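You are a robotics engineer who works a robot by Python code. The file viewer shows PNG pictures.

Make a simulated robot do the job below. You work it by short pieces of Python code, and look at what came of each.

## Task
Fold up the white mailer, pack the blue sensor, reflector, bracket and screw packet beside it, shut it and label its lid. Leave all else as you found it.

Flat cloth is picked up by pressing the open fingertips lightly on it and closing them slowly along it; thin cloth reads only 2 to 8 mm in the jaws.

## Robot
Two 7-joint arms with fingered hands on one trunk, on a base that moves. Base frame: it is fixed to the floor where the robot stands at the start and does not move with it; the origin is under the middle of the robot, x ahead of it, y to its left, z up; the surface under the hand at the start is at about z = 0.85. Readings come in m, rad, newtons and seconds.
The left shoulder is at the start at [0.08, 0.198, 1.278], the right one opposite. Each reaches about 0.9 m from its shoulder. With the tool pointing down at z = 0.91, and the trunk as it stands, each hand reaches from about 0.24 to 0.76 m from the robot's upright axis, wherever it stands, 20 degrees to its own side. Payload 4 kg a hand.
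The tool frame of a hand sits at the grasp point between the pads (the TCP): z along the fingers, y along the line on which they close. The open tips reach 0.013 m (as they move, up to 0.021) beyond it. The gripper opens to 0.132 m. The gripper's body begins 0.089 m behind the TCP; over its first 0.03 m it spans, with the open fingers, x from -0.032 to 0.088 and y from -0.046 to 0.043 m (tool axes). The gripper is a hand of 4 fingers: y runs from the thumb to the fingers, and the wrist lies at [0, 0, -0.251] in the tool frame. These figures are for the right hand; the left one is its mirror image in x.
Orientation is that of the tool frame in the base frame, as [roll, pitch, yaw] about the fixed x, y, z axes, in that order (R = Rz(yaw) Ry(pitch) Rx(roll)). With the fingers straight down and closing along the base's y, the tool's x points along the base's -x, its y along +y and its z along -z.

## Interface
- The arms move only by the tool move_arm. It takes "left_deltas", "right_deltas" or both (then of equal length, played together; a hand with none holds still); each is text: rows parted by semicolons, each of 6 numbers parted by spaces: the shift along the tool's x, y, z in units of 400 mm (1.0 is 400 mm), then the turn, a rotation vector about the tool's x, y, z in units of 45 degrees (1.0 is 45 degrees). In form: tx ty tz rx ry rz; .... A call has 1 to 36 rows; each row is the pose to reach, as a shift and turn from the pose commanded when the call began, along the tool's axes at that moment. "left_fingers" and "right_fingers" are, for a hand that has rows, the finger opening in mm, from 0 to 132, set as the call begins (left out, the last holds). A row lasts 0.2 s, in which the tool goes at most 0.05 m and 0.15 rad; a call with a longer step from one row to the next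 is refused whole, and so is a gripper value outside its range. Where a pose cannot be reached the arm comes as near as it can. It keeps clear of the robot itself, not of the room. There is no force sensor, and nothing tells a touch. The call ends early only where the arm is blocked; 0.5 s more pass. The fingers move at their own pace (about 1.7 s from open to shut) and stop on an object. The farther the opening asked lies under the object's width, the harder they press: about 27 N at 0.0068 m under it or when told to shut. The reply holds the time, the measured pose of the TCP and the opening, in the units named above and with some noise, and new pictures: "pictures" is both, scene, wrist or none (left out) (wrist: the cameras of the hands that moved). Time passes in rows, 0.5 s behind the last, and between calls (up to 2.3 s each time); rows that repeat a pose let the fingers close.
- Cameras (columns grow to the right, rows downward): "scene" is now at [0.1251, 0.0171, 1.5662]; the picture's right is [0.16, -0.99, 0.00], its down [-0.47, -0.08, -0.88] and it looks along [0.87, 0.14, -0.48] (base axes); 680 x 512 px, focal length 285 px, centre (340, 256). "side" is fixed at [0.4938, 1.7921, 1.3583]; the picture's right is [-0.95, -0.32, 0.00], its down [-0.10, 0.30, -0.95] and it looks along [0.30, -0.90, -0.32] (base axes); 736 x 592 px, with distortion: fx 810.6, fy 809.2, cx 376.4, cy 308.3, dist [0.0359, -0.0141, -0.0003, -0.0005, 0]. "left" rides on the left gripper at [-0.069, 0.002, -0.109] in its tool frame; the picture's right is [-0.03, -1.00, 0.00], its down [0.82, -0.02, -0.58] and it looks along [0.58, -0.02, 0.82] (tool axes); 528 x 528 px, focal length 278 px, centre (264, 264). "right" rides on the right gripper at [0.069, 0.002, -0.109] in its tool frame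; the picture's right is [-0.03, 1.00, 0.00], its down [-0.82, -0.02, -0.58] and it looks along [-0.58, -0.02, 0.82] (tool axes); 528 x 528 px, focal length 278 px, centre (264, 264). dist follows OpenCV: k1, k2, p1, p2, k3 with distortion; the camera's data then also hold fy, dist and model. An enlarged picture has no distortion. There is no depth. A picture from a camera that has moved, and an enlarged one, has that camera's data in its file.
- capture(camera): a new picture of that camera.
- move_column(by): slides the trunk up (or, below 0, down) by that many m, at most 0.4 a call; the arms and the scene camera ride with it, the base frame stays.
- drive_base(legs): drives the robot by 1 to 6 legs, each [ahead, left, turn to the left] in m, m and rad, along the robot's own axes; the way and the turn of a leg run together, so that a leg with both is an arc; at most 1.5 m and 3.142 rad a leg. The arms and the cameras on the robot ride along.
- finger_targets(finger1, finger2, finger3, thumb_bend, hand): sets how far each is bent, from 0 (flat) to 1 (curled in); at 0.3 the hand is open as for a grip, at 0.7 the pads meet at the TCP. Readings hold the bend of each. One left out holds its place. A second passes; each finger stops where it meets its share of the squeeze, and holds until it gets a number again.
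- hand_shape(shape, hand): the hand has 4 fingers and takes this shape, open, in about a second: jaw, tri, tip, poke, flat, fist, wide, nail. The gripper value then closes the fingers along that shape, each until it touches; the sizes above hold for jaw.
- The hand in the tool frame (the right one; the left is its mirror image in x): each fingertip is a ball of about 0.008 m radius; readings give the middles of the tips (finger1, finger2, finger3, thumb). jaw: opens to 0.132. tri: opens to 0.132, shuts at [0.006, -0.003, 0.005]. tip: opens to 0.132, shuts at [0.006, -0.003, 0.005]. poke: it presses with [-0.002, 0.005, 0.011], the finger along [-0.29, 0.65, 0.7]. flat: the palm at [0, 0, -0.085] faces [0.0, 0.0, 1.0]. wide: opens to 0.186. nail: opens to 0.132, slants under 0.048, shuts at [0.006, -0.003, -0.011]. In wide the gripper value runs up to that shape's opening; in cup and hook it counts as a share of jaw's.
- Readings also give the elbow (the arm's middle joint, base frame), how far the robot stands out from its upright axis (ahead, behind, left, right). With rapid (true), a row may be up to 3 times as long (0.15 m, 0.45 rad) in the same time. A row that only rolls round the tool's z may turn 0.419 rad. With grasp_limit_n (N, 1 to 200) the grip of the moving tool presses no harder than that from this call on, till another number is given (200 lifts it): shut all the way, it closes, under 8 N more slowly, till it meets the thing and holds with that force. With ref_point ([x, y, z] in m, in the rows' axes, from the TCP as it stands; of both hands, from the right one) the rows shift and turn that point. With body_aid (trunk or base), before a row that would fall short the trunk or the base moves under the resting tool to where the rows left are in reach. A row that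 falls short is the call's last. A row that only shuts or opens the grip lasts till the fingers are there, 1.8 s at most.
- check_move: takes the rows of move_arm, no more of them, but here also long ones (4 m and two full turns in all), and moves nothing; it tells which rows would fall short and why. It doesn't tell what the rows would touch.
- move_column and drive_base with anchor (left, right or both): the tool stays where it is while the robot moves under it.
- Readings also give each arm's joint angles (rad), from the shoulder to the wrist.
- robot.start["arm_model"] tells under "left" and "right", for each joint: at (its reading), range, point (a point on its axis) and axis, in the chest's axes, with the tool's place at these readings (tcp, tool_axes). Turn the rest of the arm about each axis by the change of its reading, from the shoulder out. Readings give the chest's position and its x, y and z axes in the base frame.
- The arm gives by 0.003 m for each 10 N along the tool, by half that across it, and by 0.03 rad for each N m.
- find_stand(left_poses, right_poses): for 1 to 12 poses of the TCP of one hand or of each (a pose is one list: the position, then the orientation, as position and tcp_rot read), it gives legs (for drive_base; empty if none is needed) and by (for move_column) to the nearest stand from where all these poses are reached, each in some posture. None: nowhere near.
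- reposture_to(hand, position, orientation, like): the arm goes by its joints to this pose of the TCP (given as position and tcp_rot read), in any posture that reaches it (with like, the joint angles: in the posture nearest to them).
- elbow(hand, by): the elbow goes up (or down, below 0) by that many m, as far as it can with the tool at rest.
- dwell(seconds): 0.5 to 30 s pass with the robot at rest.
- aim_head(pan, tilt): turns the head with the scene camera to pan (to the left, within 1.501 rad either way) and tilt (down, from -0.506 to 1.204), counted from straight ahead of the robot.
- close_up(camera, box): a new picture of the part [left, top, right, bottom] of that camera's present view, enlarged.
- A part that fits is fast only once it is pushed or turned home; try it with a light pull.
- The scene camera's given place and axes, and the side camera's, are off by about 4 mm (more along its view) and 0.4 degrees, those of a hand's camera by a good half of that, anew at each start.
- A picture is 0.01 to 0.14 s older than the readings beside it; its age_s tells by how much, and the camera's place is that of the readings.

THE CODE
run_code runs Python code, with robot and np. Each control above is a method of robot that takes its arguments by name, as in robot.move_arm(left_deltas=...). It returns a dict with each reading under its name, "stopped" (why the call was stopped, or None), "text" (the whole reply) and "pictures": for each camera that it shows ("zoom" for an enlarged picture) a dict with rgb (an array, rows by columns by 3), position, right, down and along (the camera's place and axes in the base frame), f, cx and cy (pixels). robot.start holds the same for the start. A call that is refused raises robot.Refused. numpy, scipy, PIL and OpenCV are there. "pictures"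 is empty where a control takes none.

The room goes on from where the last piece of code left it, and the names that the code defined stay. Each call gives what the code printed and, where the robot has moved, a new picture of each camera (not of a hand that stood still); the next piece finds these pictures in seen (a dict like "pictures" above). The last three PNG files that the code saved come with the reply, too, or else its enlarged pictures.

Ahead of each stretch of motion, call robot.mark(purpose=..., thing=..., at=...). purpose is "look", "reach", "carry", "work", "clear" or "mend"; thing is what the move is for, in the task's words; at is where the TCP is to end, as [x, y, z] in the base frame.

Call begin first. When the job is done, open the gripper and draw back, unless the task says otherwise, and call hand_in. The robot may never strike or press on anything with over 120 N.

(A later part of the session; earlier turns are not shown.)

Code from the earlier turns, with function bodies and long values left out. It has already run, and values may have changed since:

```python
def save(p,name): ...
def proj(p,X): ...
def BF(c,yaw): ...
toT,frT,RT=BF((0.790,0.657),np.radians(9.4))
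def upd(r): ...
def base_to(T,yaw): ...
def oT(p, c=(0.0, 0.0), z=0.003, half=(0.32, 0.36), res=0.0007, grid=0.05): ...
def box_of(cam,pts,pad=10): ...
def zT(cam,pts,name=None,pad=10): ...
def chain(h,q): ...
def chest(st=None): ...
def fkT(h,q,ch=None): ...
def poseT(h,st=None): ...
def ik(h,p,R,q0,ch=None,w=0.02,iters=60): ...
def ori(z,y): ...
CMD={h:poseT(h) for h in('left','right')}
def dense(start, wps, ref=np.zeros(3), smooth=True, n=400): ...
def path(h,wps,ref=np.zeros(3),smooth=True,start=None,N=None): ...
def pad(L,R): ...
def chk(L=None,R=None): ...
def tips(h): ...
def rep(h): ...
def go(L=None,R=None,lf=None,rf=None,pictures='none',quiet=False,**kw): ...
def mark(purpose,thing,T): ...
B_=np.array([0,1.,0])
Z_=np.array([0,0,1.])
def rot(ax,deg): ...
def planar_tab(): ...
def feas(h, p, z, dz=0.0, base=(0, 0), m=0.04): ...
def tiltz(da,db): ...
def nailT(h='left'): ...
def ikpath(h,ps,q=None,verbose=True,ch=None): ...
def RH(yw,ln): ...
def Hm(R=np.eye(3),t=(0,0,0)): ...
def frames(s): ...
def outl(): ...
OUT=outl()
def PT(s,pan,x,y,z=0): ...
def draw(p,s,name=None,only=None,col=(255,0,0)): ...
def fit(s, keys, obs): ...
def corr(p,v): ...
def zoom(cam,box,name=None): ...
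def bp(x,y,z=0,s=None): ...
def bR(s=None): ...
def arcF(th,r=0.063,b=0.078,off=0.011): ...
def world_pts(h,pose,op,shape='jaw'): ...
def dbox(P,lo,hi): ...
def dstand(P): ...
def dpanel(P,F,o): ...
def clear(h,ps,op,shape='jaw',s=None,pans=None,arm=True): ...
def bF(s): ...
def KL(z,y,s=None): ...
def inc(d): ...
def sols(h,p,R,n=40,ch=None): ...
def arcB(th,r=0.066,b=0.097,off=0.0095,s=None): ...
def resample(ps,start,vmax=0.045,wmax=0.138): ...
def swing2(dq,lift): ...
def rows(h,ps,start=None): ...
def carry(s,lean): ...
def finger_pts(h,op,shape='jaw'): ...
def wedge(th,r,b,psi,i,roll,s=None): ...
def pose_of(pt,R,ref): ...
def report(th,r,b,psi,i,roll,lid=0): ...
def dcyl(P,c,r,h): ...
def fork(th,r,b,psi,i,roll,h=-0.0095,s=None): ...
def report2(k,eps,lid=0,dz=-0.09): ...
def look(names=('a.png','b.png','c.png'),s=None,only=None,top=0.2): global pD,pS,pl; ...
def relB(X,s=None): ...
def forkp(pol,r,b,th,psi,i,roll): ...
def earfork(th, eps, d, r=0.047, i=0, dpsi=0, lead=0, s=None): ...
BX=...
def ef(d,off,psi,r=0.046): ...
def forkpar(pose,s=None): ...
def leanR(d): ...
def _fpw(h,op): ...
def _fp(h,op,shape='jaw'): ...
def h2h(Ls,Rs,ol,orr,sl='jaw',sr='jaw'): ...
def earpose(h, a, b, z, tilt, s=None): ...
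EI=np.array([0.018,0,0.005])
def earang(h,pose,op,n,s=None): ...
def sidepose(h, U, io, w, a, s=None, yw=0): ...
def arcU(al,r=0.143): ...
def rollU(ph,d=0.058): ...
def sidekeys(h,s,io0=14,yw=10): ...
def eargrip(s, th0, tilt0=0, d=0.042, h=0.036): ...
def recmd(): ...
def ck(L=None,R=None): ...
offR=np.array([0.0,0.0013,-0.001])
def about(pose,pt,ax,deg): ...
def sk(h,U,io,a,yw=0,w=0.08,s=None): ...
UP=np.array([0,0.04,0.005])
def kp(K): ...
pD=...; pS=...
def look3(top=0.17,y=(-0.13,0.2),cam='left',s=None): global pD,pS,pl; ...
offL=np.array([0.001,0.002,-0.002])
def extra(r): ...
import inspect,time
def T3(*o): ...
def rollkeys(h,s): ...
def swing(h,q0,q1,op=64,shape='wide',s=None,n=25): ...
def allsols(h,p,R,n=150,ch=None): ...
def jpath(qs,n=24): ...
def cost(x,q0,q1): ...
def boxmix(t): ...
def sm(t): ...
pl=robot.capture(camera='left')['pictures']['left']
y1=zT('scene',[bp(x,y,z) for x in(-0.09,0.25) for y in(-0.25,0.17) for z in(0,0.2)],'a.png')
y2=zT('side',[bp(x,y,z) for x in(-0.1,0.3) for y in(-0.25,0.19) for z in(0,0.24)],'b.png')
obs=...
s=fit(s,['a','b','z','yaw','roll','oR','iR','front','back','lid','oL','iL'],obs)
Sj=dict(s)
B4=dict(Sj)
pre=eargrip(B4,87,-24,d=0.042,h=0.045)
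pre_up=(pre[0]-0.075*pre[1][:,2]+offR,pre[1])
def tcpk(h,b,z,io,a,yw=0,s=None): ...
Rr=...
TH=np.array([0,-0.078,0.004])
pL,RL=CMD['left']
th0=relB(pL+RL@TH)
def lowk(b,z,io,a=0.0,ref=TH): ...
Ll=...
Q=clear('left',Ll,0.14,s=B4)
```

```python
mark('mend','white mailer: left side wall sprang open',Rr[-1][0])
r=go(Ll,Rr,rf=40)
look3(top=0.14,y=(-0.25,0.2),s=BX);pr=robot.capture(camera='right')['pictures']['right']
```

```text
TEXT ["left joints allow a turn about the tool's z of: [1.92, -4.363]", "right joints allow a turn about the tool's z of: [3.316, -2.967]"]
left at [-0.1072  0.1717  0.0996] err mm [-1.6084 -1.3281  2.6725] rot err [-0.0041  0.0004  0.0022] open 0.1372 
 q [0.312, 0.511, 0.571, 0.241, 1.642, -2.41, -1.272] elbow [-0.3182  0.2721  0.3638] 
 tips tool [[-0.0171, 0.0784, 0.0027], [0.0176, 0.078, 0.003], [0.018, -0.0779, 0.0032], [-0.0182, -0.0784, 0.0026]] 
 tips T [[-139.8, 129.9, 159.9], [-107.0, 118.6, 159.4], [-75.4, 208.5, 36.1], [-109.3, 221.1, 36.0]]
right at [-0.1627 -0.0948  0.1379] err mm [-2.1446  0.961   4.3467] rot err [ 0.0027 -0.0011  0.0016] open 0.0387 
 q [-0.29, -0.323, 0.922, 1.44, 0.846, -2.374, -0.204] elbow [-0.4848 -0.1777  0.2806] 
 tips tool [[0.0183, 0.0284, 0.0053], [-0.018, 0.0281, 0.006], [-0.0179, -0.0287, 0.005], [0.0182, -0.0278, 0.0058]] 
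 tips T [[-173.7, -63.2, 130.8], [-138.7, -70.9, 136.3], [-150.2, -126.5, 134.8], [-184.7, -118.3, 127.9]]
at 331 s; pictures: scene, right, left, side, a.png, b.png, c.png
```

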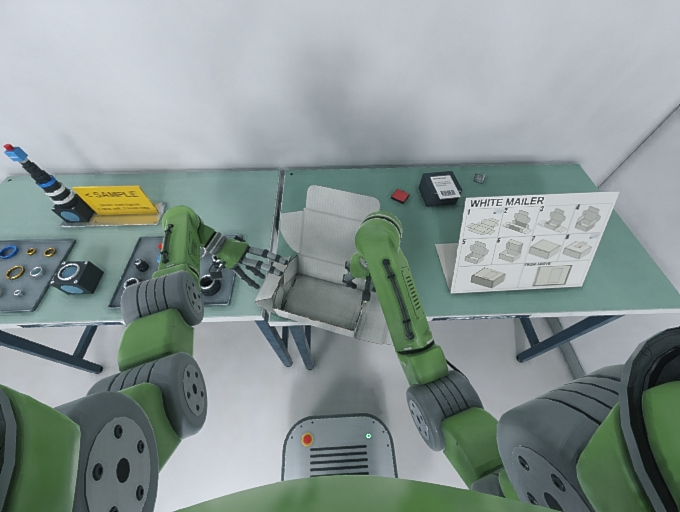

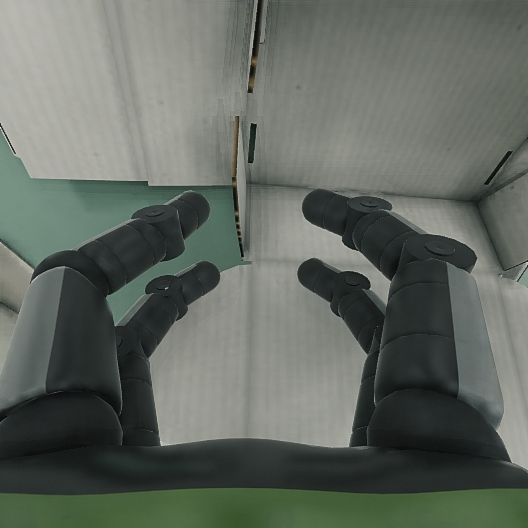

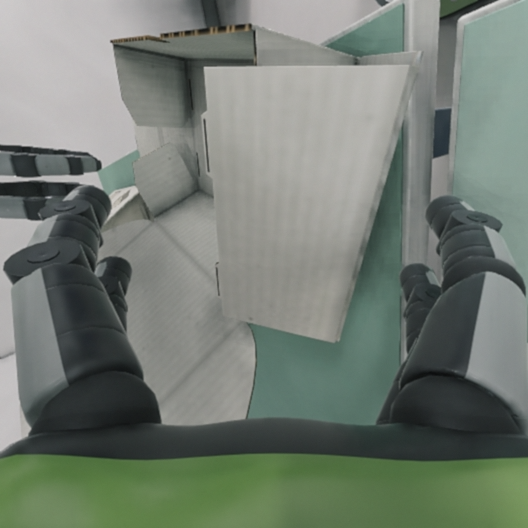

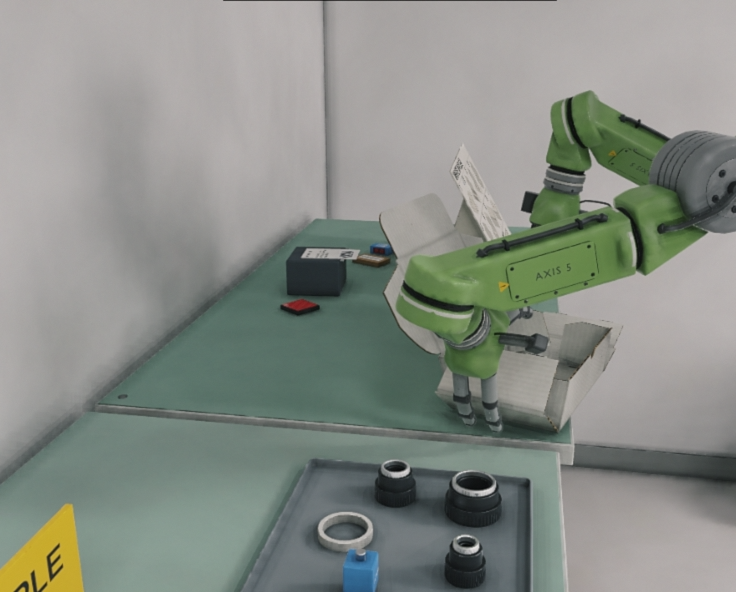

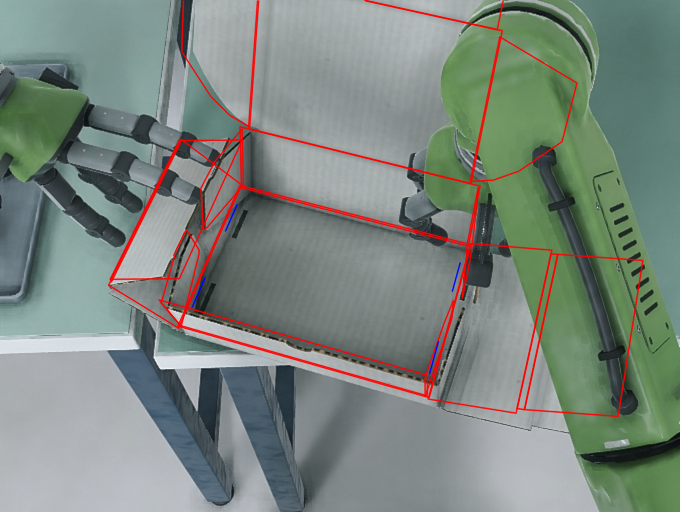

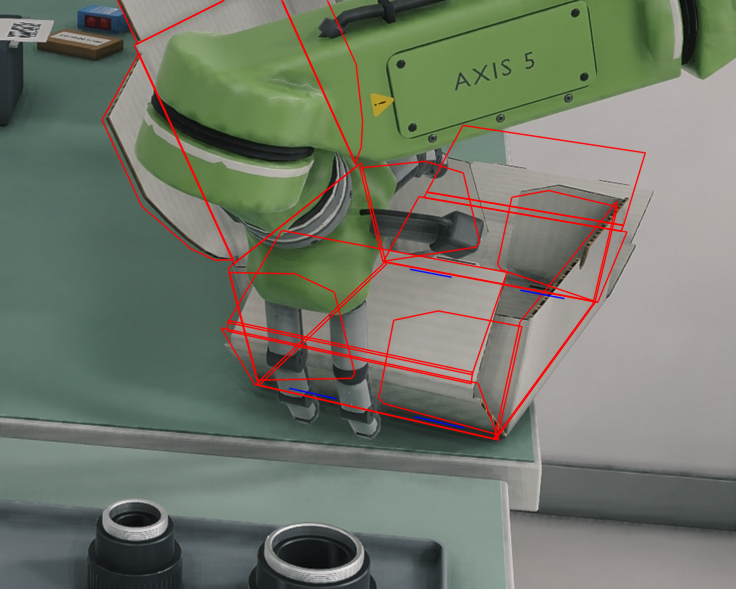

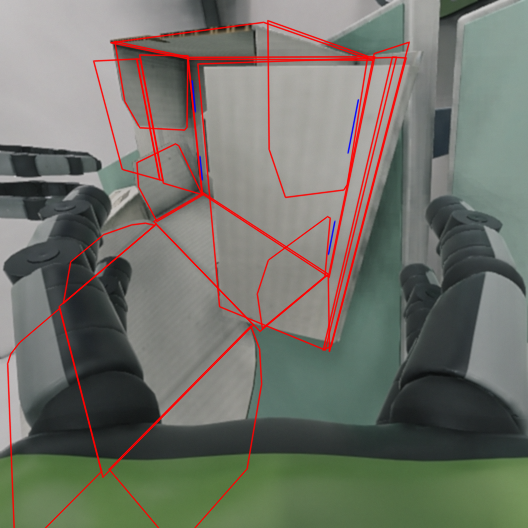

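```python
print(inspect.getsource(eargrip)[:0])
obs=[(pr,252,123,'base',0.025,-0.1118),(pr,251,163,'base',0.056,-0.1118),(pr,511,152,'base',0.025,0.1118),(pr,486,184,'base',0.056,0.1118),(pr,30,178,'iR',0.078,0.0705),(pr,148,185,'oR',0.079,0.078),(pr,242,256,'eBR',0,0.0745,0),(pr,237,117,'eBR',0.0723,0.058,0),
(pl,205,67,'iL',0.078,0.0705,-0.0015),(pl,224,317,'iL',0.078,-0.0705,-0.0015),(pl,420,52,'oL',0.079,0.078,0),(pl,340,342,'oL',0.079,-0.078,0),(pl,254,27,'front',0.0777,-0.115,0),(pl,112,41,'front',0.0777,0.115,0),
(pS,441,405,'oR',0,-0.078),(pS,530,430,'oR',0.079,-0.078),(pS,109,284,'oL',0.079,0.078),(pS,436,384,'front',0.0777,0.115,0),(pS,170,309,'front',0.0777,-0.115,0),(pS,251,132,'back',0.0777,0.115,0),
(pD,503,436,'oL',0,0.078,0),(pD,654,191,'iR',0.078,-0.0705),(pD,627,200,'front',0.0777,0.115,0),(pD,527,319,'front',0.0777,-0.115,0),(pD,504,271,'iL',0.078,0.0705,-0.0015)]
s=fit(BX,['a','b','yaw','oR','front','back','oL','iL','eBR'],obs)
draw(pr,s,'a.png');draw(pl,s,'b.png');draw(pS,s,'c.png')
```

```text
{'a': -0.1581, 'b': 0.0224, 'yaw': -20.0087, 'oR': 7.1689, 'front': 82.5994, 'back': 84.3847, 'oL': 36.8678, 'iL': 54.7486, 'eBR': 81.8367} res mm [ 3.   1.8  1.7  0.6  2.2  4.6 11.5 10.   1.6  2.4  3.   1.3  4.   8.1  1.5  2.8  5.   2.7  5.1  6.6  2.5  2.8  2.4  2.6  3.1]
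at 331 s; pictures: a.png, b.png, c.png
```

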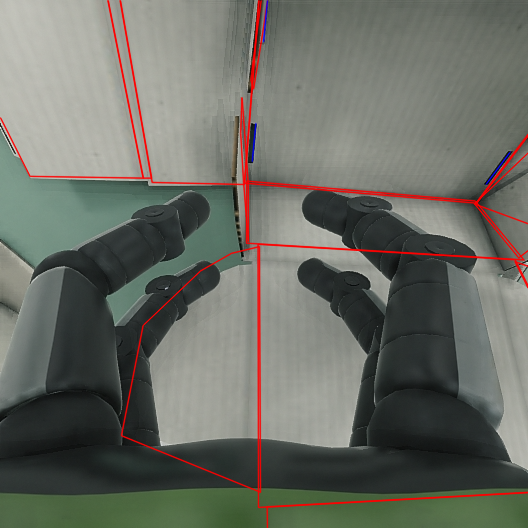

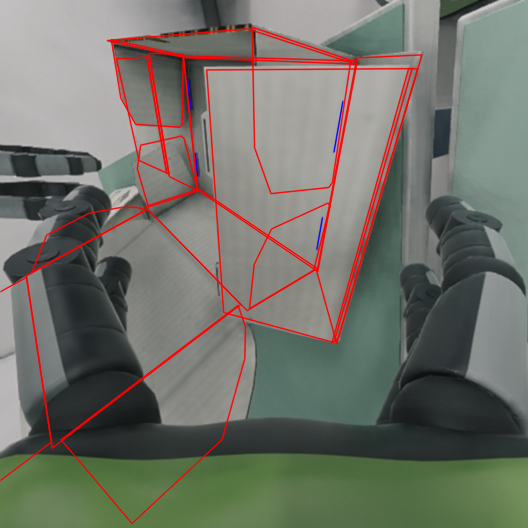

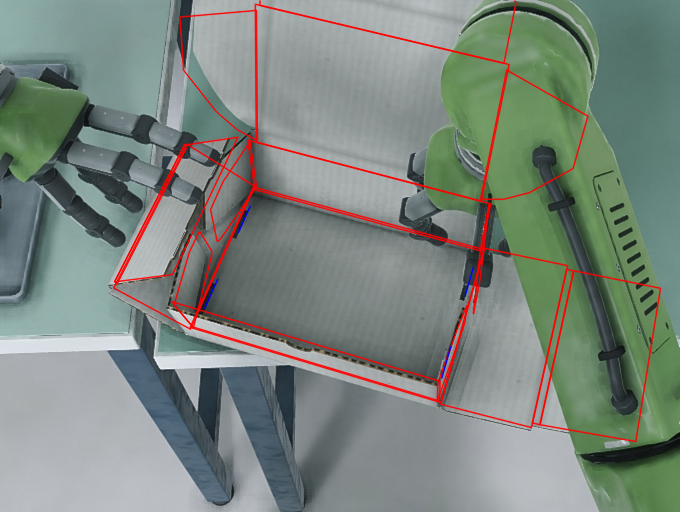

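```python
for bk in(85,80,75,70,65):
    t=dict(s,back=bk);print(bk,[proj(p,frT(PT(t,*q))).round(0) for p,q in((pr,('eBR',0,0.0745,0)),(pr,('eBR',0.048,0.071,0)),(pr,('eBR',0.0723,0.058,0)),(pr,('back',0.0777,0.115,0)),(pS,('back',0.0777,0.115,0)),(pl,('back',0.0777,0.115,0)))])
zr=zoom('right',[170,100,350,280],'a.png');draw(zr,dict(s,back=74),'b.png');zl=zoom('left',[90,110,270,290],'c.png')
```

```text
85 [array([246., 240.]), array([241., 181.]), array([238., 131.]), array([523., 260.]), array([248., 139.]), array([247., 311.])]
80 [array([245., 246.]), array([240., 193.]), array([237., 145.]), array([516., 265.]), array([250., 134.]), array([248., 316.])]
75 [array([245., 251.]), array([239., 205.]), array([236., 159.]), array([509., 269.]), array([253., 129.]), array([249., 321.])]
70 [array([244., 255.]), array([239., 216.]), array([235., 174.]), array([502., 272.]), array([256., 125.]), array([251., 325.])]
65 [array([244., 258.]), array([238., 227.]), array([235., 188.]), array([495., 275.]), array([259., 121.]), array([253., 329.])]
at 331 s; pictures: a.png, b.png, c.png
```

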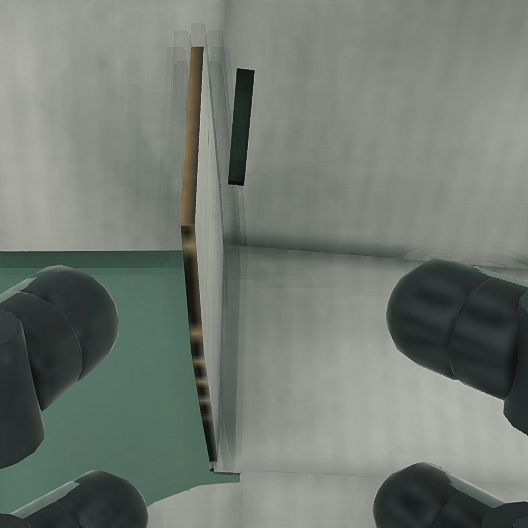

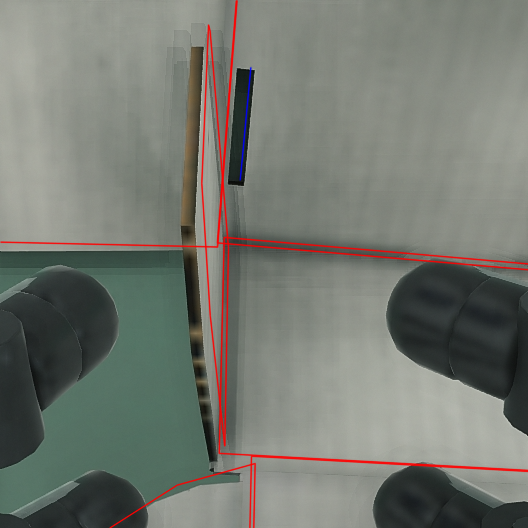

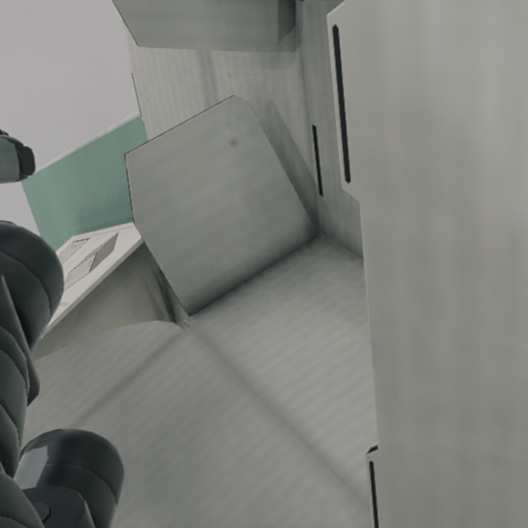

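```python
obs2=obs[:6]+[(zr,213,468,'eBR',0,0.0745,0),(zr,188,226,'eBR',0.0723,0.058,0),(zr,197,47,'eBR',0.071,0.004,0),(zr,240,473,'back',0.0777,-0.1065,0)]+obs[8:19]+obs[20:]
s=fit(dict(s,back=70),['a','b','yaw','oR','front','back','oL','iL','eBR'],obs2)
sr=fit(s,['a','b','back','eBR'],obs2[:2]+obs2[6:10]);sl=fit(s,['a','b','oL','iL'],[o for o in obs2 if o[0] is pl])
BX.update(s)
G0=eargrip(sr,88,-22,d=0.042,h=0.045);G0=(G0[0]+offR,G0[1])
Rg=path('right',[(G0[0]-0.04*G0[1][:,2],G0[1],0.025),(*G0,0.015)])
clear('right',Rg,0.04,s=sr);print(relB(G0[0]))
up=[]
for th in np.linspace(sr['back'],90,7)[1:]:
    g=eargrip(dict(sr,back=th),88,-22,d=0.042,h=0.045);up.append((g[0]+offR-Z_*0.005*(th-sr['back'])/(90-sr['back']),g[1]))
ck(None,Rg+up)
print(PT(dict(BX),'iL',0.081,0)-0, relB(PT(BX,'iL',0.081,0)),relB(PT(BX,'iL',0,0)))
```

```text
{'a': -0.1581, 'b': 0.0225, 'yaw': -19.929, 'oR': 7.1112, 'front': 82.6172, 'back': 68.3492, 'oL': 36.8954, 'iL': 54.7122, 'eBR': 81.1308} res mm [3.  1.7 1.5 0.6 1.8 4.6 2.8 1.2 0.2 2.3 1.5 2.4 2.8 1.2 4.1 7.9 1.5 3.  5.2 2.9 5.  2.3 3.  2.5 2.5 2.9]
{'a': -0.1576, 'b': 0.0205, 'back': 69.1776, 'eBR': 82.4978} res mm [1.5 1.2 2.3 0.6 0.4 0.6]
{'a': -0.1562, 'b': 0.0252, 'oL': 38.8312, 'iL': 55.2345} res mm [2.4 2.2 3.6 3.6 1.3 5.9]
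right ik err 0.0 {'back': '19@4', 'lid': '27@3', 'eBR': '17@4'}
[ 0.0542 -0.1212  0.0614]
11 rows: every row is in reach
[-0.1189  0.1307  0.1035] [0.     0.1151 0.1035] [0.     0.1803 0.0554]
at 331 s; pictures: scene, side
```

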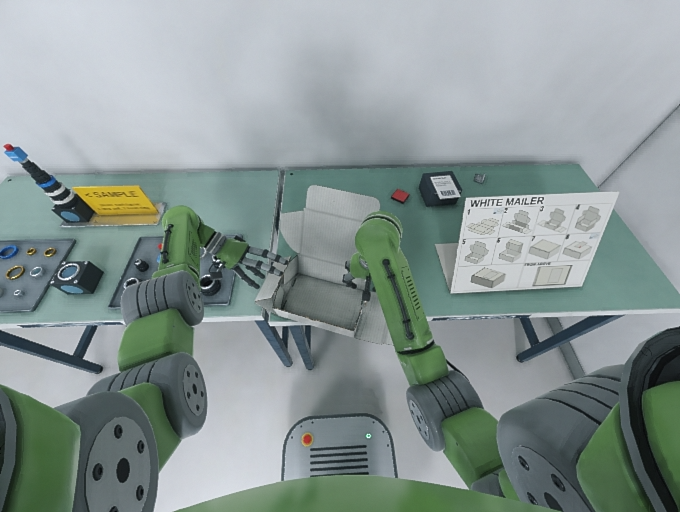

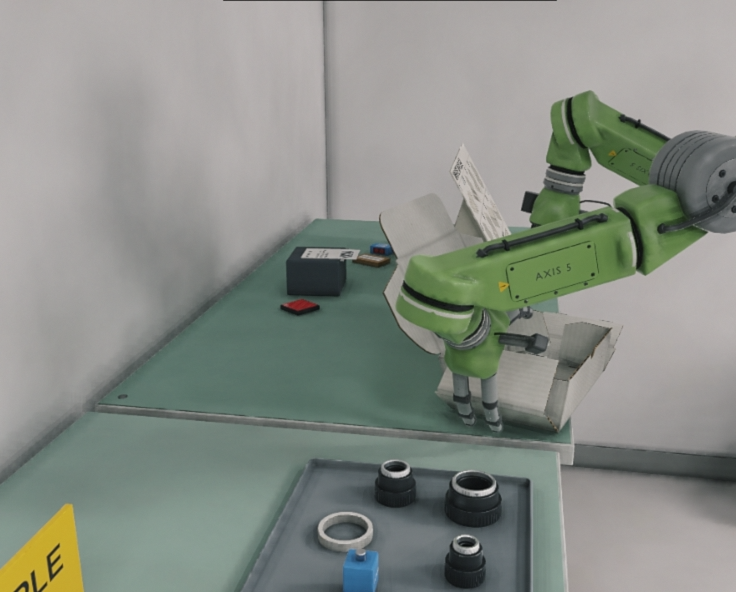

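```python
mark('mend','white mailer: hold the back wall upright',up[-1][0])
r=go(None,Rg,quiet=True)
r=go(None,[Rg[-1]],rf=0,quiet=True)
r=go(None,up)
BX.update(back=88)
look3(top=0.14,y=(-0.15,0.2),s=BX);pr=robot.capture(camera='right')['pictures']['right']
```

```text
TEXT ["right joints allow a turn about the tool's z of: [3.491, -2.618]"]
TEXT ["right joints allow a turn about the tool's z of: [3.491, -2.618]"]
TEXT ["right joints allow a turn about the tool's z of: [3.491, -2.443]"]
right at [-0.1686 -0.103   0.0498] err mm [-1.2328 -0.0131  5.6407] rot err [-0.0041 -0.0076 -0.0008] open 0.0007 
 q [-0.398, -0.41, 0.611, 1.588, 0.29, -1.731, -0.438] elbow [-0.5545 -0.1978  0.2472] 
 tips tool [[0.018, 0.0075, 0.0048], [-0.0174, 0.0071, 0.0043], [-0.0178, -0.0048, 0.0038], [0.0184, -0.0037, 0.004]] 
 tips T [[-181.1, -92.6, 38.0], [-149.8, -99.9, 53.0], [-152.3, -111.6, 53.7], [-184.2, -103.4, 38.6]]
at 336 s; pictures: scene, right, side, a.png, b.png, c.png
```

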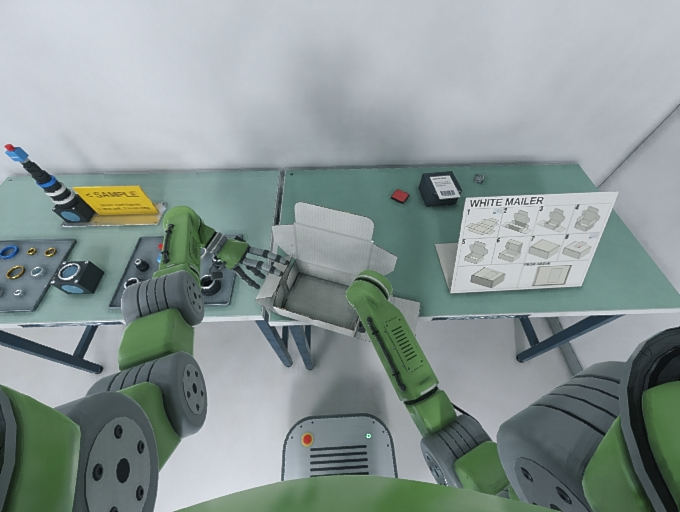

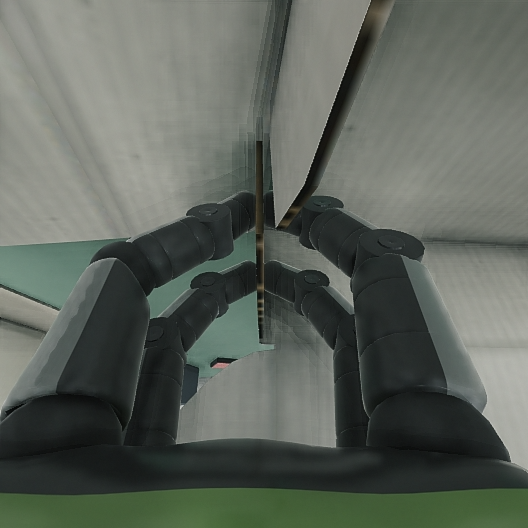

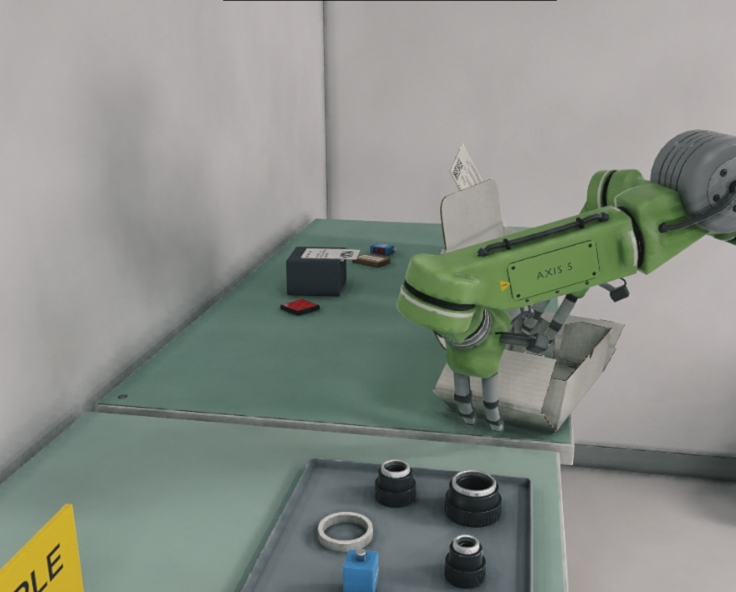

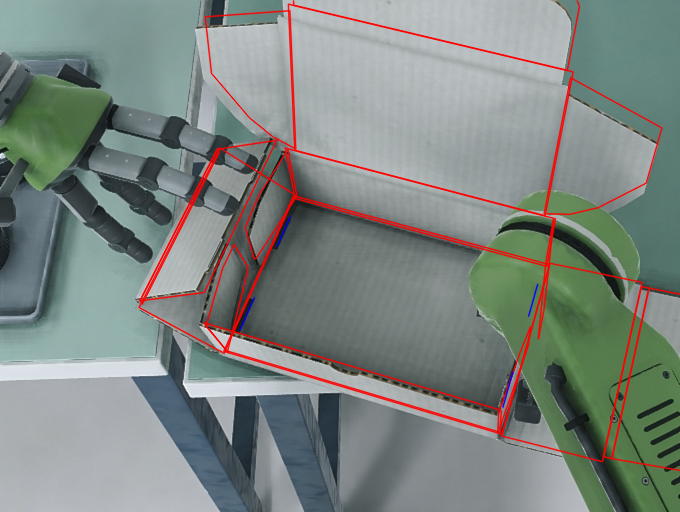

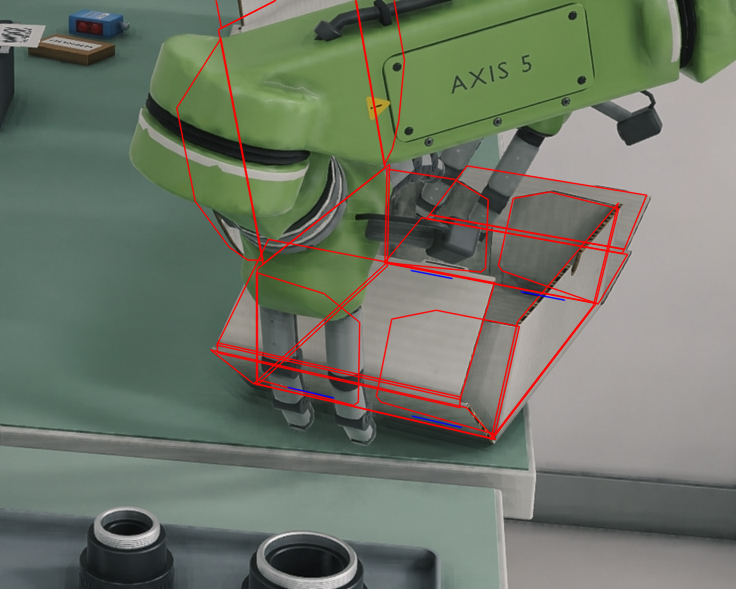

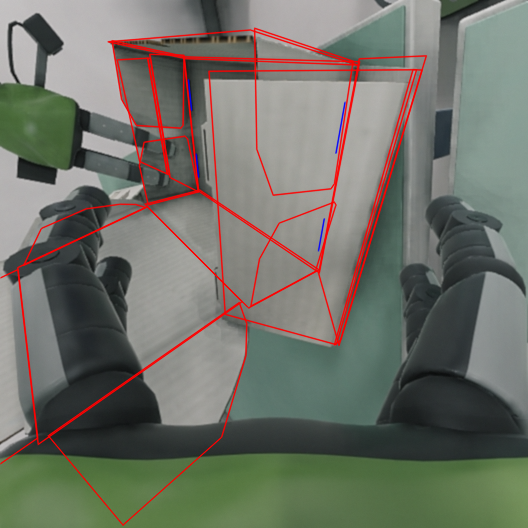

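```python
save(pl,'a.png');save(pS,'b.png');save(pD,'c.png')
```

```text
at 336 s; pictures: a.png, b.png, c.png
```

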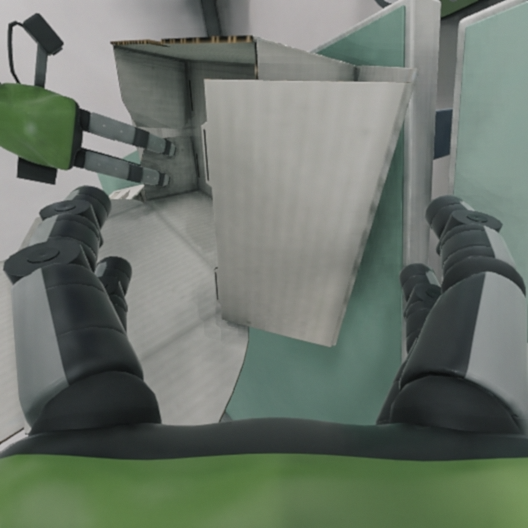

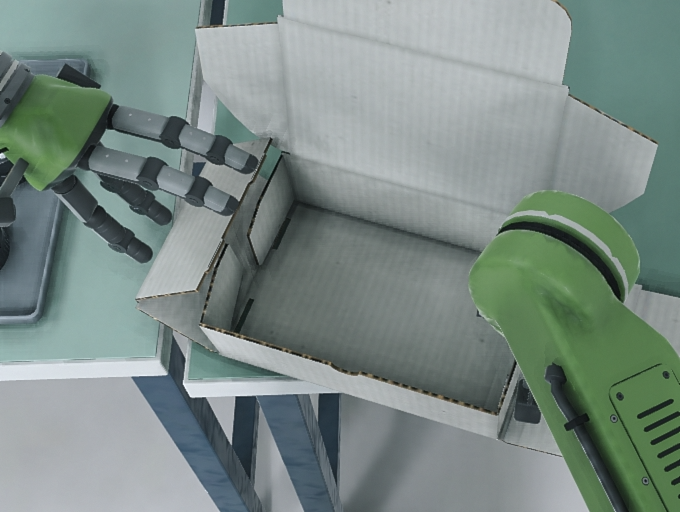

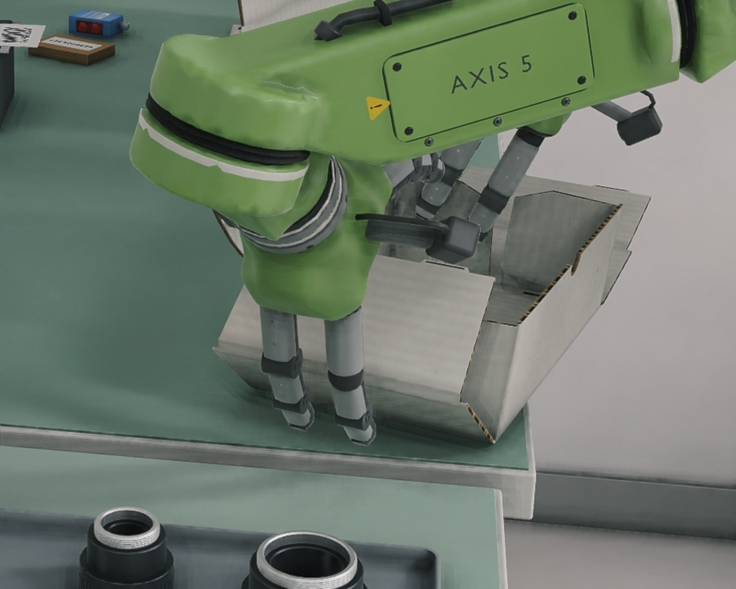

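```python
obs=[(pl,205,80,'iL',0.078,0.0705,-0.0015),(pl,223,319,'iL',0.078,-0.0705,-0.0015),(pl,418,68,'oL',0.079,0.078,0),(pl,335,346,'oL',0.079,-0.078,0),(pl,254,38,'front',0.0777,-0.115,0),(pl,112,43,'front',0.0777,0.115,0),(pl,357,67,'oL',0,0.078,0),
(pS,502,441,'oR',0,-0.078),(pS,137,300,'oL',0.079,0.078),(pS,497,413,'front',0.0777,0.115,0),(pS,203,324,'front',0.0777,-0.115,0),(pS,285,153,'back',0.0777,0.115,0),(pS,298,202,'back',0,0.115,0.0015),
(pD,493,442,'oL',0,0.078,0),(pD,651,196,'iR',0.078,-0.0705),(pD,622,206,'front',0.0777,0.115,0),(pD,517,325,'front',0.0777,-0.115,0),(pD,495,277,'iL',0.078,0.0705,-0.0015),(pD,213,349,'oL',0.079,-0.078,0),(pS,278,24,'lid',0.1487,0.1065),(pS,568,87,'lid',0.1487,-0.1065)]
s=fit(BX,['a','b','z','yaw','pitch','oR','front','back','lid','oL','iL'],obs)
sl=fit(s,['a','b'],obs[:7])
BX.update(s);BX.update(b=(s['b']+2*sl['b'])/3)
def lk(b,z,io,w=0.08,a=0.0):
    R=sidepose('left',(0,0),io,0,a)[1];return bp(a,b,z)+offL-R@np.array([0,-w/2,0.005]),R
A0=-0.012
K=[(*lk(0.168,0.036,36,a=A0*0),0.008),(*lk(0.150,0.048,36,a=A0/2),0.012),(*lk(0.133,0.056,42,a=A0),0.012),(*sk('left',rollU(78,.06),56,A0),0.015),(*sk('left',rollU(102,.06),73,A0),0.015),(*sk('left',(0.0495,0.048),90,A0),0.015)]
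Ll=path('left',K);print(len(Ll))
for p in Ll:print(relB(p[0]+p[1]@UP).round(3),relB(p[0]+p[1]@(UP*[1,-1,1])).round(3))
clear('left',Ll,0.064,s=BX,pans=['front','back','lid','fL','base']);h2h(Ll,[CMD['right']],0.064,0.0);ck(Ll)
```

```text
{'a': -0.1575, 'b': 0.0217, 'z': -0.0008, 'yaw': -20.5206, 'pitch': 0.2866, 'oR': 7.6404, 'front': 83.2032, 'back': 93.1686, 'lid': -11.7374, 'oL': 39.2088, 'iL': 52.6009} res mm [1.6 2.6 1.9 1.6 1.6 4.3 5.3 3.7 5.4 2.3 2.4 0.2 3.5 1.8 2.  2.6 2.  2.7 3.3 3.5 4. ]
{'a': -0.1562, 'b': 0.0207} res mm [1.9 2.1 1.4 0.7 1.  2.5 3.5]
14
[-0.003  0.132  0.118] [-0.004  0.18   0.054]
[-0.003  0.13   0.11 ] [-0.003  0.179  0.047]
[-0.002  0.128  0.103] [-0.002  0.176  0.039]
[0.    0.123 0.099] [0.    0.17  0.034]
[-0.002  0.114  0.105] [-0.002  0.161  0.04 ]
[-0.006  0.104  0.111] [-0.006  0.152  0.046]
[-0.01   0.092  0.113] [-0.01   0.143  0.051]
[-0.012  0.079  0.113] [-0.012  0.134  0.054]
[-0.012  0.063  0.106] [-0.012  0.126  0.056]
[-0.012  0.058  0.097] [-0.012  0.126  0.056]
[-0.012  0.056  0.085] [-0.012  0.129  0.054]
[-0.012  0.054  0.073] [-0.012  0.131  0.051]
[-0.012  0.053  0.06 ] [-0.012  0.132  0.049]
[-0.012  0.052  0.046] [-0.012  0.132  0.046]
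left ik err 0.0002 {'table': '26@3'}
hand to hand 88 @ 13
14 rows: every row is in reach
at 336 s; pictures: scene, side
```

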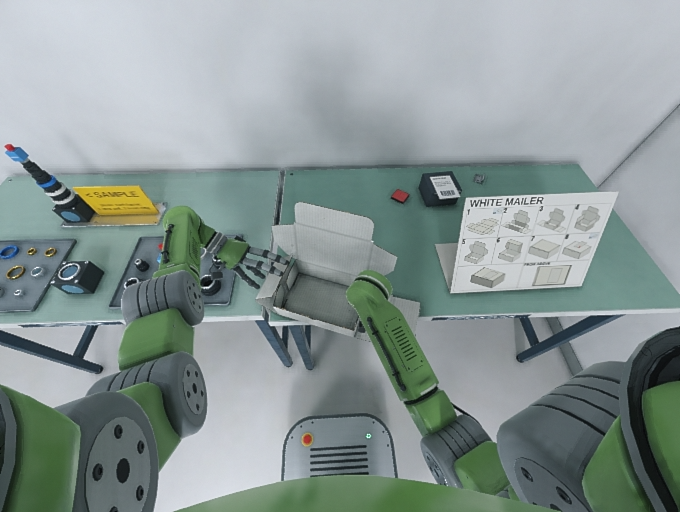

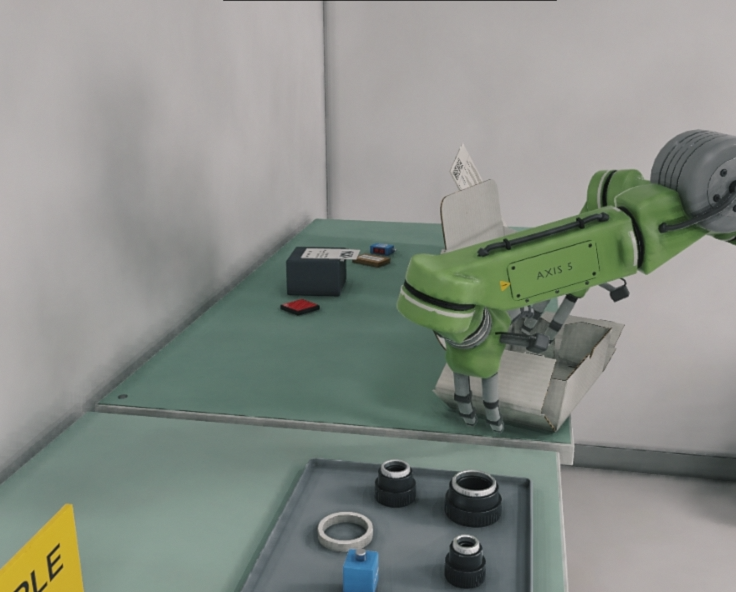

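```python
BX.update(z=0.0015,pitch=0,back=88)
def pitched(pose,deg,s=None):
    return about(pose,pose[0]+pose[1]@[0,0,0.005],bR(s)@B_,-deg)
def pinchpose(h,a,z=0.04,pit=20,b=0.1137,s=None):
    return pitched(sk(h,(b,z),90,a,w=0,s=s),pit,s)
def presspose(h,a,io,z=0.082,b=0.112,yw=0,s=None):
    # lower tips of the shut hand h on the far wall's top
    R=sidepose(h,(0,0),io,0,a,s,yw)[1];g=1 if h=='right' else -1
    return bp(a,g*b,z+0.008,s)+(offL if h=='left' else offR)-R@np.array([0,-0.007,0.005]),R
Bc=dict(BX,oL=90,gL=90,iL=90,eBL=90,eFL=90)
for A0,pit,a1,io in((-0.012,20,0.048,55),(-0.012,20,0.048,48),(-0.02,22,0.048,52),(-0.025,25,0.045,55)):
    PL=pinchpose('left',A0,pit=pit);PR=presspose('right',a1,io);print(A0,pit,a1,io,PL[1][:,2].round(2))
    h2h([PL],[PR],0.01,0.0);clear('left',[PL],0.01,s=Bc,pans=['front','back','lid','fL']);clear('right',[PR],0.0,s=Bc,pans=['front','back','lid','fL','gL'])
    up_=(CMD['right'][0]+Z_*0.1,CMD['right'][1])
    ck([PL,PL,PL],[up_,(PR[0]+Z_*0.03,PR[1]),PR])
```

```text
-0.012 20 0.048 55 [ 0.32 -0.12 -0.94]
hand to hand 14 @ 0
left ik err 0.0001 {'table': '24@0', 'front': '25@0'}
right ik err 0.0001 {'back': '7@0', 'lid': '6@0', 'fL': '6@0', 'gL': '-2@0'}
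3 rows: every row is in reach
-0.012 20 0.048 48 [ 0.32 -0.12 -0.94]
hand to hand 20 @ 0
left ik err 0.0001 {'table': '24@0', 'front': '25@0'}
right ik err 0.0 {'back': '7@0', 'lid': '4@0', 'fL': '6@0', 'gL': '-2@0'}
3 rows: every row is in reach
-0.02 22 0.048 52 [ 0.35 -0.13 -0.93]
hand to hand 22 @ 0
left ik err 0.0001 {'table': '23@0', 'front': '16@0'}
right ik err 0.0002 {'back': '7@0', 'lid': '5@0', 'fL': '6@0', 'gL': '-2@0'}
3 rows: every row is in reach
-0.025 25 0.045 55 [ 0.4  -0.15 -0.91]
hand to hand 25 @ 0
left ik err 0.0 {'table': '22@0', 'front': '8@0'}
right ik err 0.0001 {'back': '10@0', 'lid': '8@0', 'fL': '9@0', 'gL': '-2@0'}
3 rows: every row is in reach
at 336 s; pictures: scene, side
```

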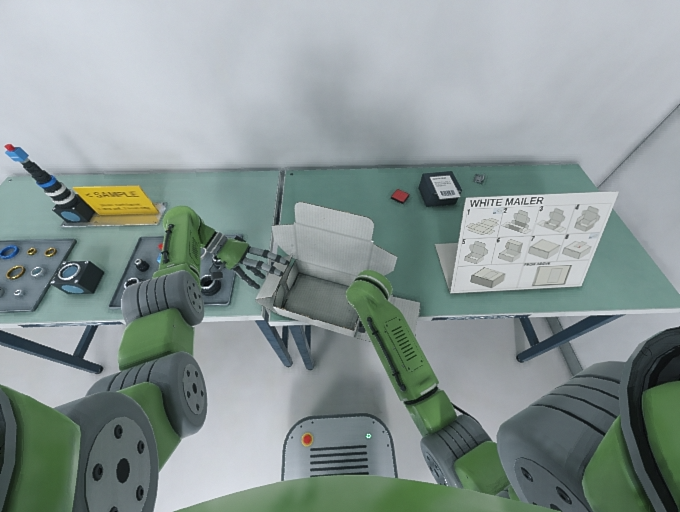

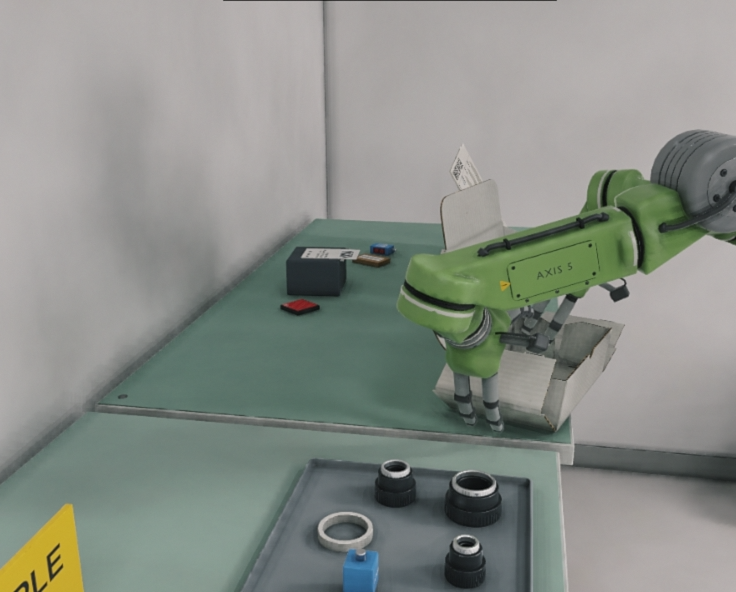

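```python
A0=-0.018
K=[(*lk(0.168,0.036,36,a=0),0.008),(*lk(0.150,0.048,36,a=A0/3),0.012),(*lk(0.133,0.056,42,a=A0*.6),0.012),(*sk('left',rollU(78,.06),56,A0*.8),0.012),(*pitched(sk('left',rollU(102,.06),73,A0),5),0.012),(*pitched(sk('left',(0.0495,0.048),90,A0),14),0.012)]
Ll=path('left',K)
g=eargrip(dict(sr,back=85.5),88,-22,d=0.042,h=0.045);Re=path('right',[(g[0]+offR-Z_*0.005,g[1],0.002)],N=3)
clear('left',Ll,0.064,s=BX,pans=['front','back','lid','fL','base'])
if ck(Ll,Re):
    mark('work','white mailer: roll the left inner wall in',Ll[-1][0])
    r=go(Ll,Re,lf=64)
    BX.update(oL=90,gL=64,iL=64,eBL=90,eFL=90)
    look3(top=0.12,y=(-0.05,0.16));print(relB(tips('left')))
```

```text
left ik err 0.0002 {'table': '26@3', 'front': '28@14'}
15 rows: every row is in reach
TEXT ["left joints allow a turn about the tool's z of: [1.92, -4.363]", "right joints allow a turn about the tool's z of: [3.491, -2.443]"]
left at [-0.1469  0.1103  0.0536] err mm [-3.7483 -3.338   2.7485] rot err [ 0.0034 -0.0009  0.002 ] open 0.0635 
 q [-0.178, -0.428, 0.97, 1.201, 0.607, -1.813, -1.176] elbow [-0.5068  0.1867  0.2811] 
 tips tool [[-0.0172, 0.0389, 0.0054], [0.0177, 0.0397, 0.0056], [0.0177, -0.0397, 0.0052], [-0.0196, -0.0398, 0.0054]] 
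 tips T [[-174.8, 79.2, 44.1], [-143.3, 66.6, 52.3], [-115.7, 141.1, 53.0], [-149.6, 153.8, 43.8]]
right at [-0.1655 -0.1054  0.0506] err mm [-1.8869 -0.9975  3.1979] rot err [-0.0041 -0.0085 -0.0025] open 0.0008 
 q [-0.353, -0.372, 0.644, 1.539, 0.398, -1.831, -0.438] elbow [-0.5386 -0.1946  0.2479] 
 tips tool [[0.018, 0.0075, 0.0048], [-0.0179, 0.0061, 0.0034], [-0.0178, -0.0059, 0.0045], [0.0184, -0.0037, 0.004]] 
 tips T [[-178.8, -94.6, 40.0], [-146.7, -103.4, 53.5], [-149.0, -115.1, 52.4], [-181.9, -105.4, 40.6]]
[[-0.0366  0.0484  0.0441]
 [-0.0027  0.0476  0.0523]
 [-0.003   0.127   0.053 ]
 [-0.0391  0.1271  0.0438]]
at 340 s; pictures: scene, right, left, side, a.png, b.png, c.png
```

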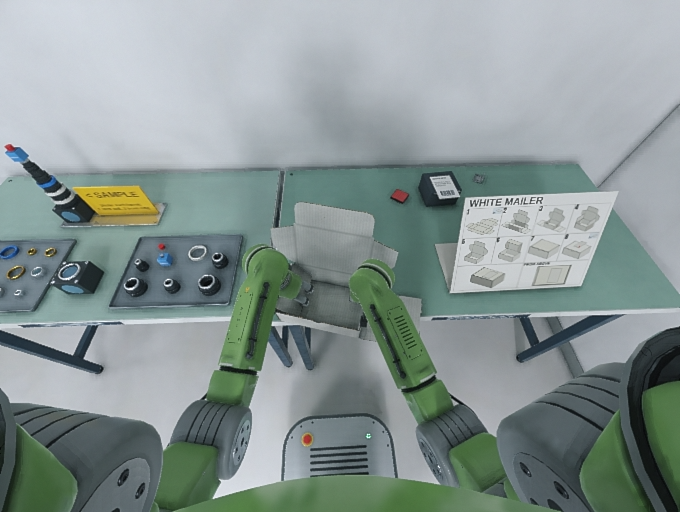

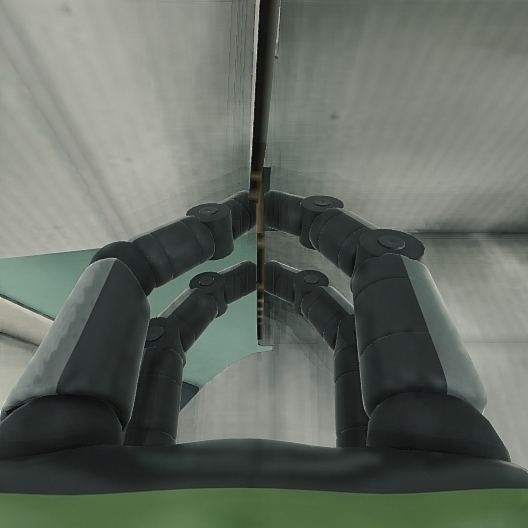

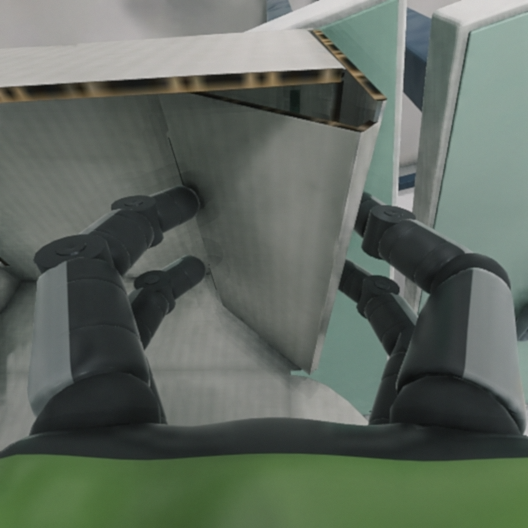

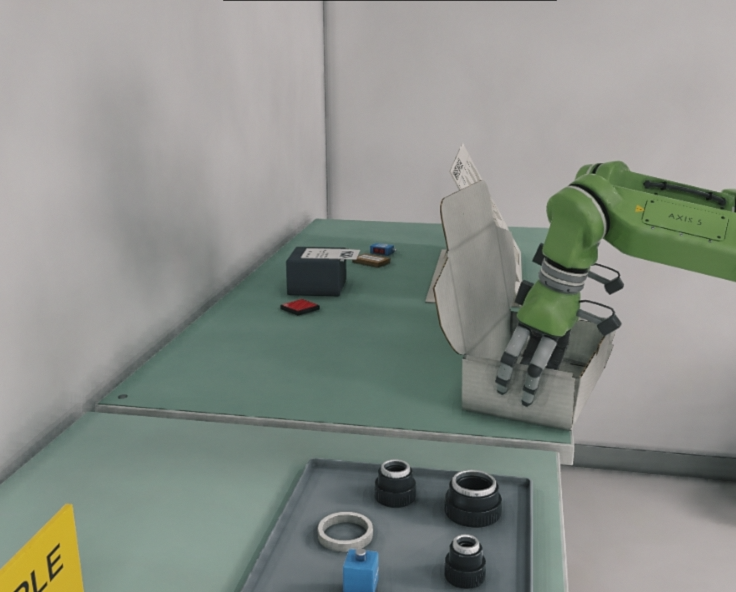

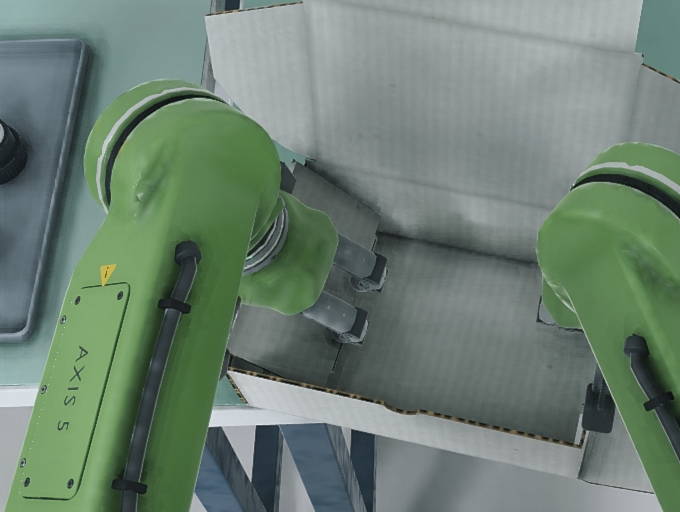

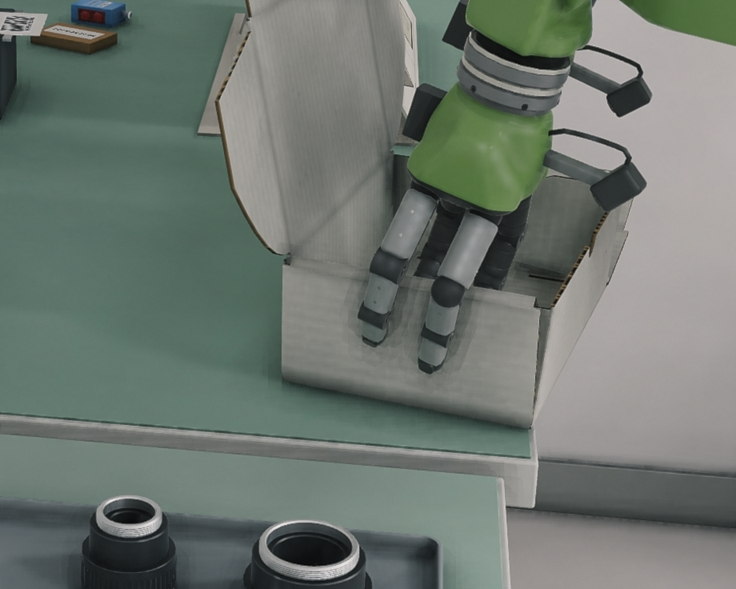

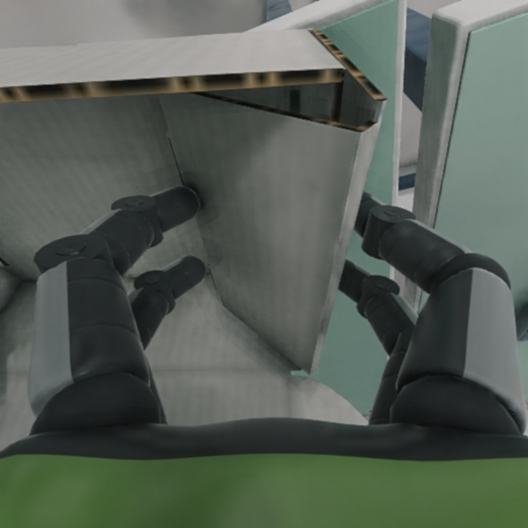

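```python
obs=[(pl,385,99,'oL',0.079,0.078,-0.0015),(pl,313,30,'oL',0,0.078,-0.0015),(pl,345,76,'front',0.0777,-0.115,0),(pl,361,131,'iL',0,0.074,-0.0015),(pl,310,372,'iL',0,-0.074,-0.0015),(pl,220,304,'iL',0.078,-0.0705,-0.0015),
(pS,580,482,'oR',0,-0.078),(pS,578,446,'front',0.0777,0.115,0),(pS,230,366,'front',0.0777,-0.115,0),(pS,308,160,'back',0.0777,0.115,0),(pS,303,2,'lid',0.1487,0.1065),(pS,642,52,'lid',0.1487,-0.1065),
(pD,533,428,'oL',0,0.078,-0.0015),(pD,281,378,'oL',0,-0.078,-0.0015),(pD,283,265,'oL',0.079,-0.078,-0.0015),(pD,538,308,'oL',0.079,0.078,-0.0015),(pD,553,304,'front',0.0777,-0.115,0),(pD,628,232,'oR',0.079,-0.078)]
s=fit(BX,['a','b','z','yaw','roll','pitch','front','back','lid','oL','iL'],obs)
sl=fit(s,['a','b'],obs[:6]);print(relB(tips('left'),sl),relB(tips('right'),s))
draw(pl,sl,'a.png');draw(pS,s,'b.png');draw(pD,s,'c.png')
```

```text
{'a': -0.1688, 'b': 0.016, 'z': 0.0021, 'yaw': -16.3912, 'roll': -0.5453, 'pitch': 0.3957, 'front': 84.8557, 'back': 90.2786, 'lid': -12.6069, 'oL': 84.8129, 'iL': 73.1655} res mm [3.3 5.5 3.8 1.7 3.8 1.7 4.2 2.8 1.3 0.8 3.4 3.7 3.1 1.6 3.3 2.  2.9 1.1]
{'a': -0.1666, 'b': 0.0158} res mm [2.9 1.8 0.7 1.6 4.3 0.4]
[[-0.0258  0.0585  0.0441]
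 [ 0.0079  0.0553  0.0523]
 [ 0.0134  0.1345  0.053 ]
 [-0.0227  0.1372  0.0438]] [[ 0.0216 -0.109   0.04  ]
 [ 0.0549 -0.1083  0.0535]
 [ 0.056  -0.1202  0.0524]
 [ 0.0217 -0.1202  0.0406]]
at 340 s; pictures: a.png, b.png, c.png
```

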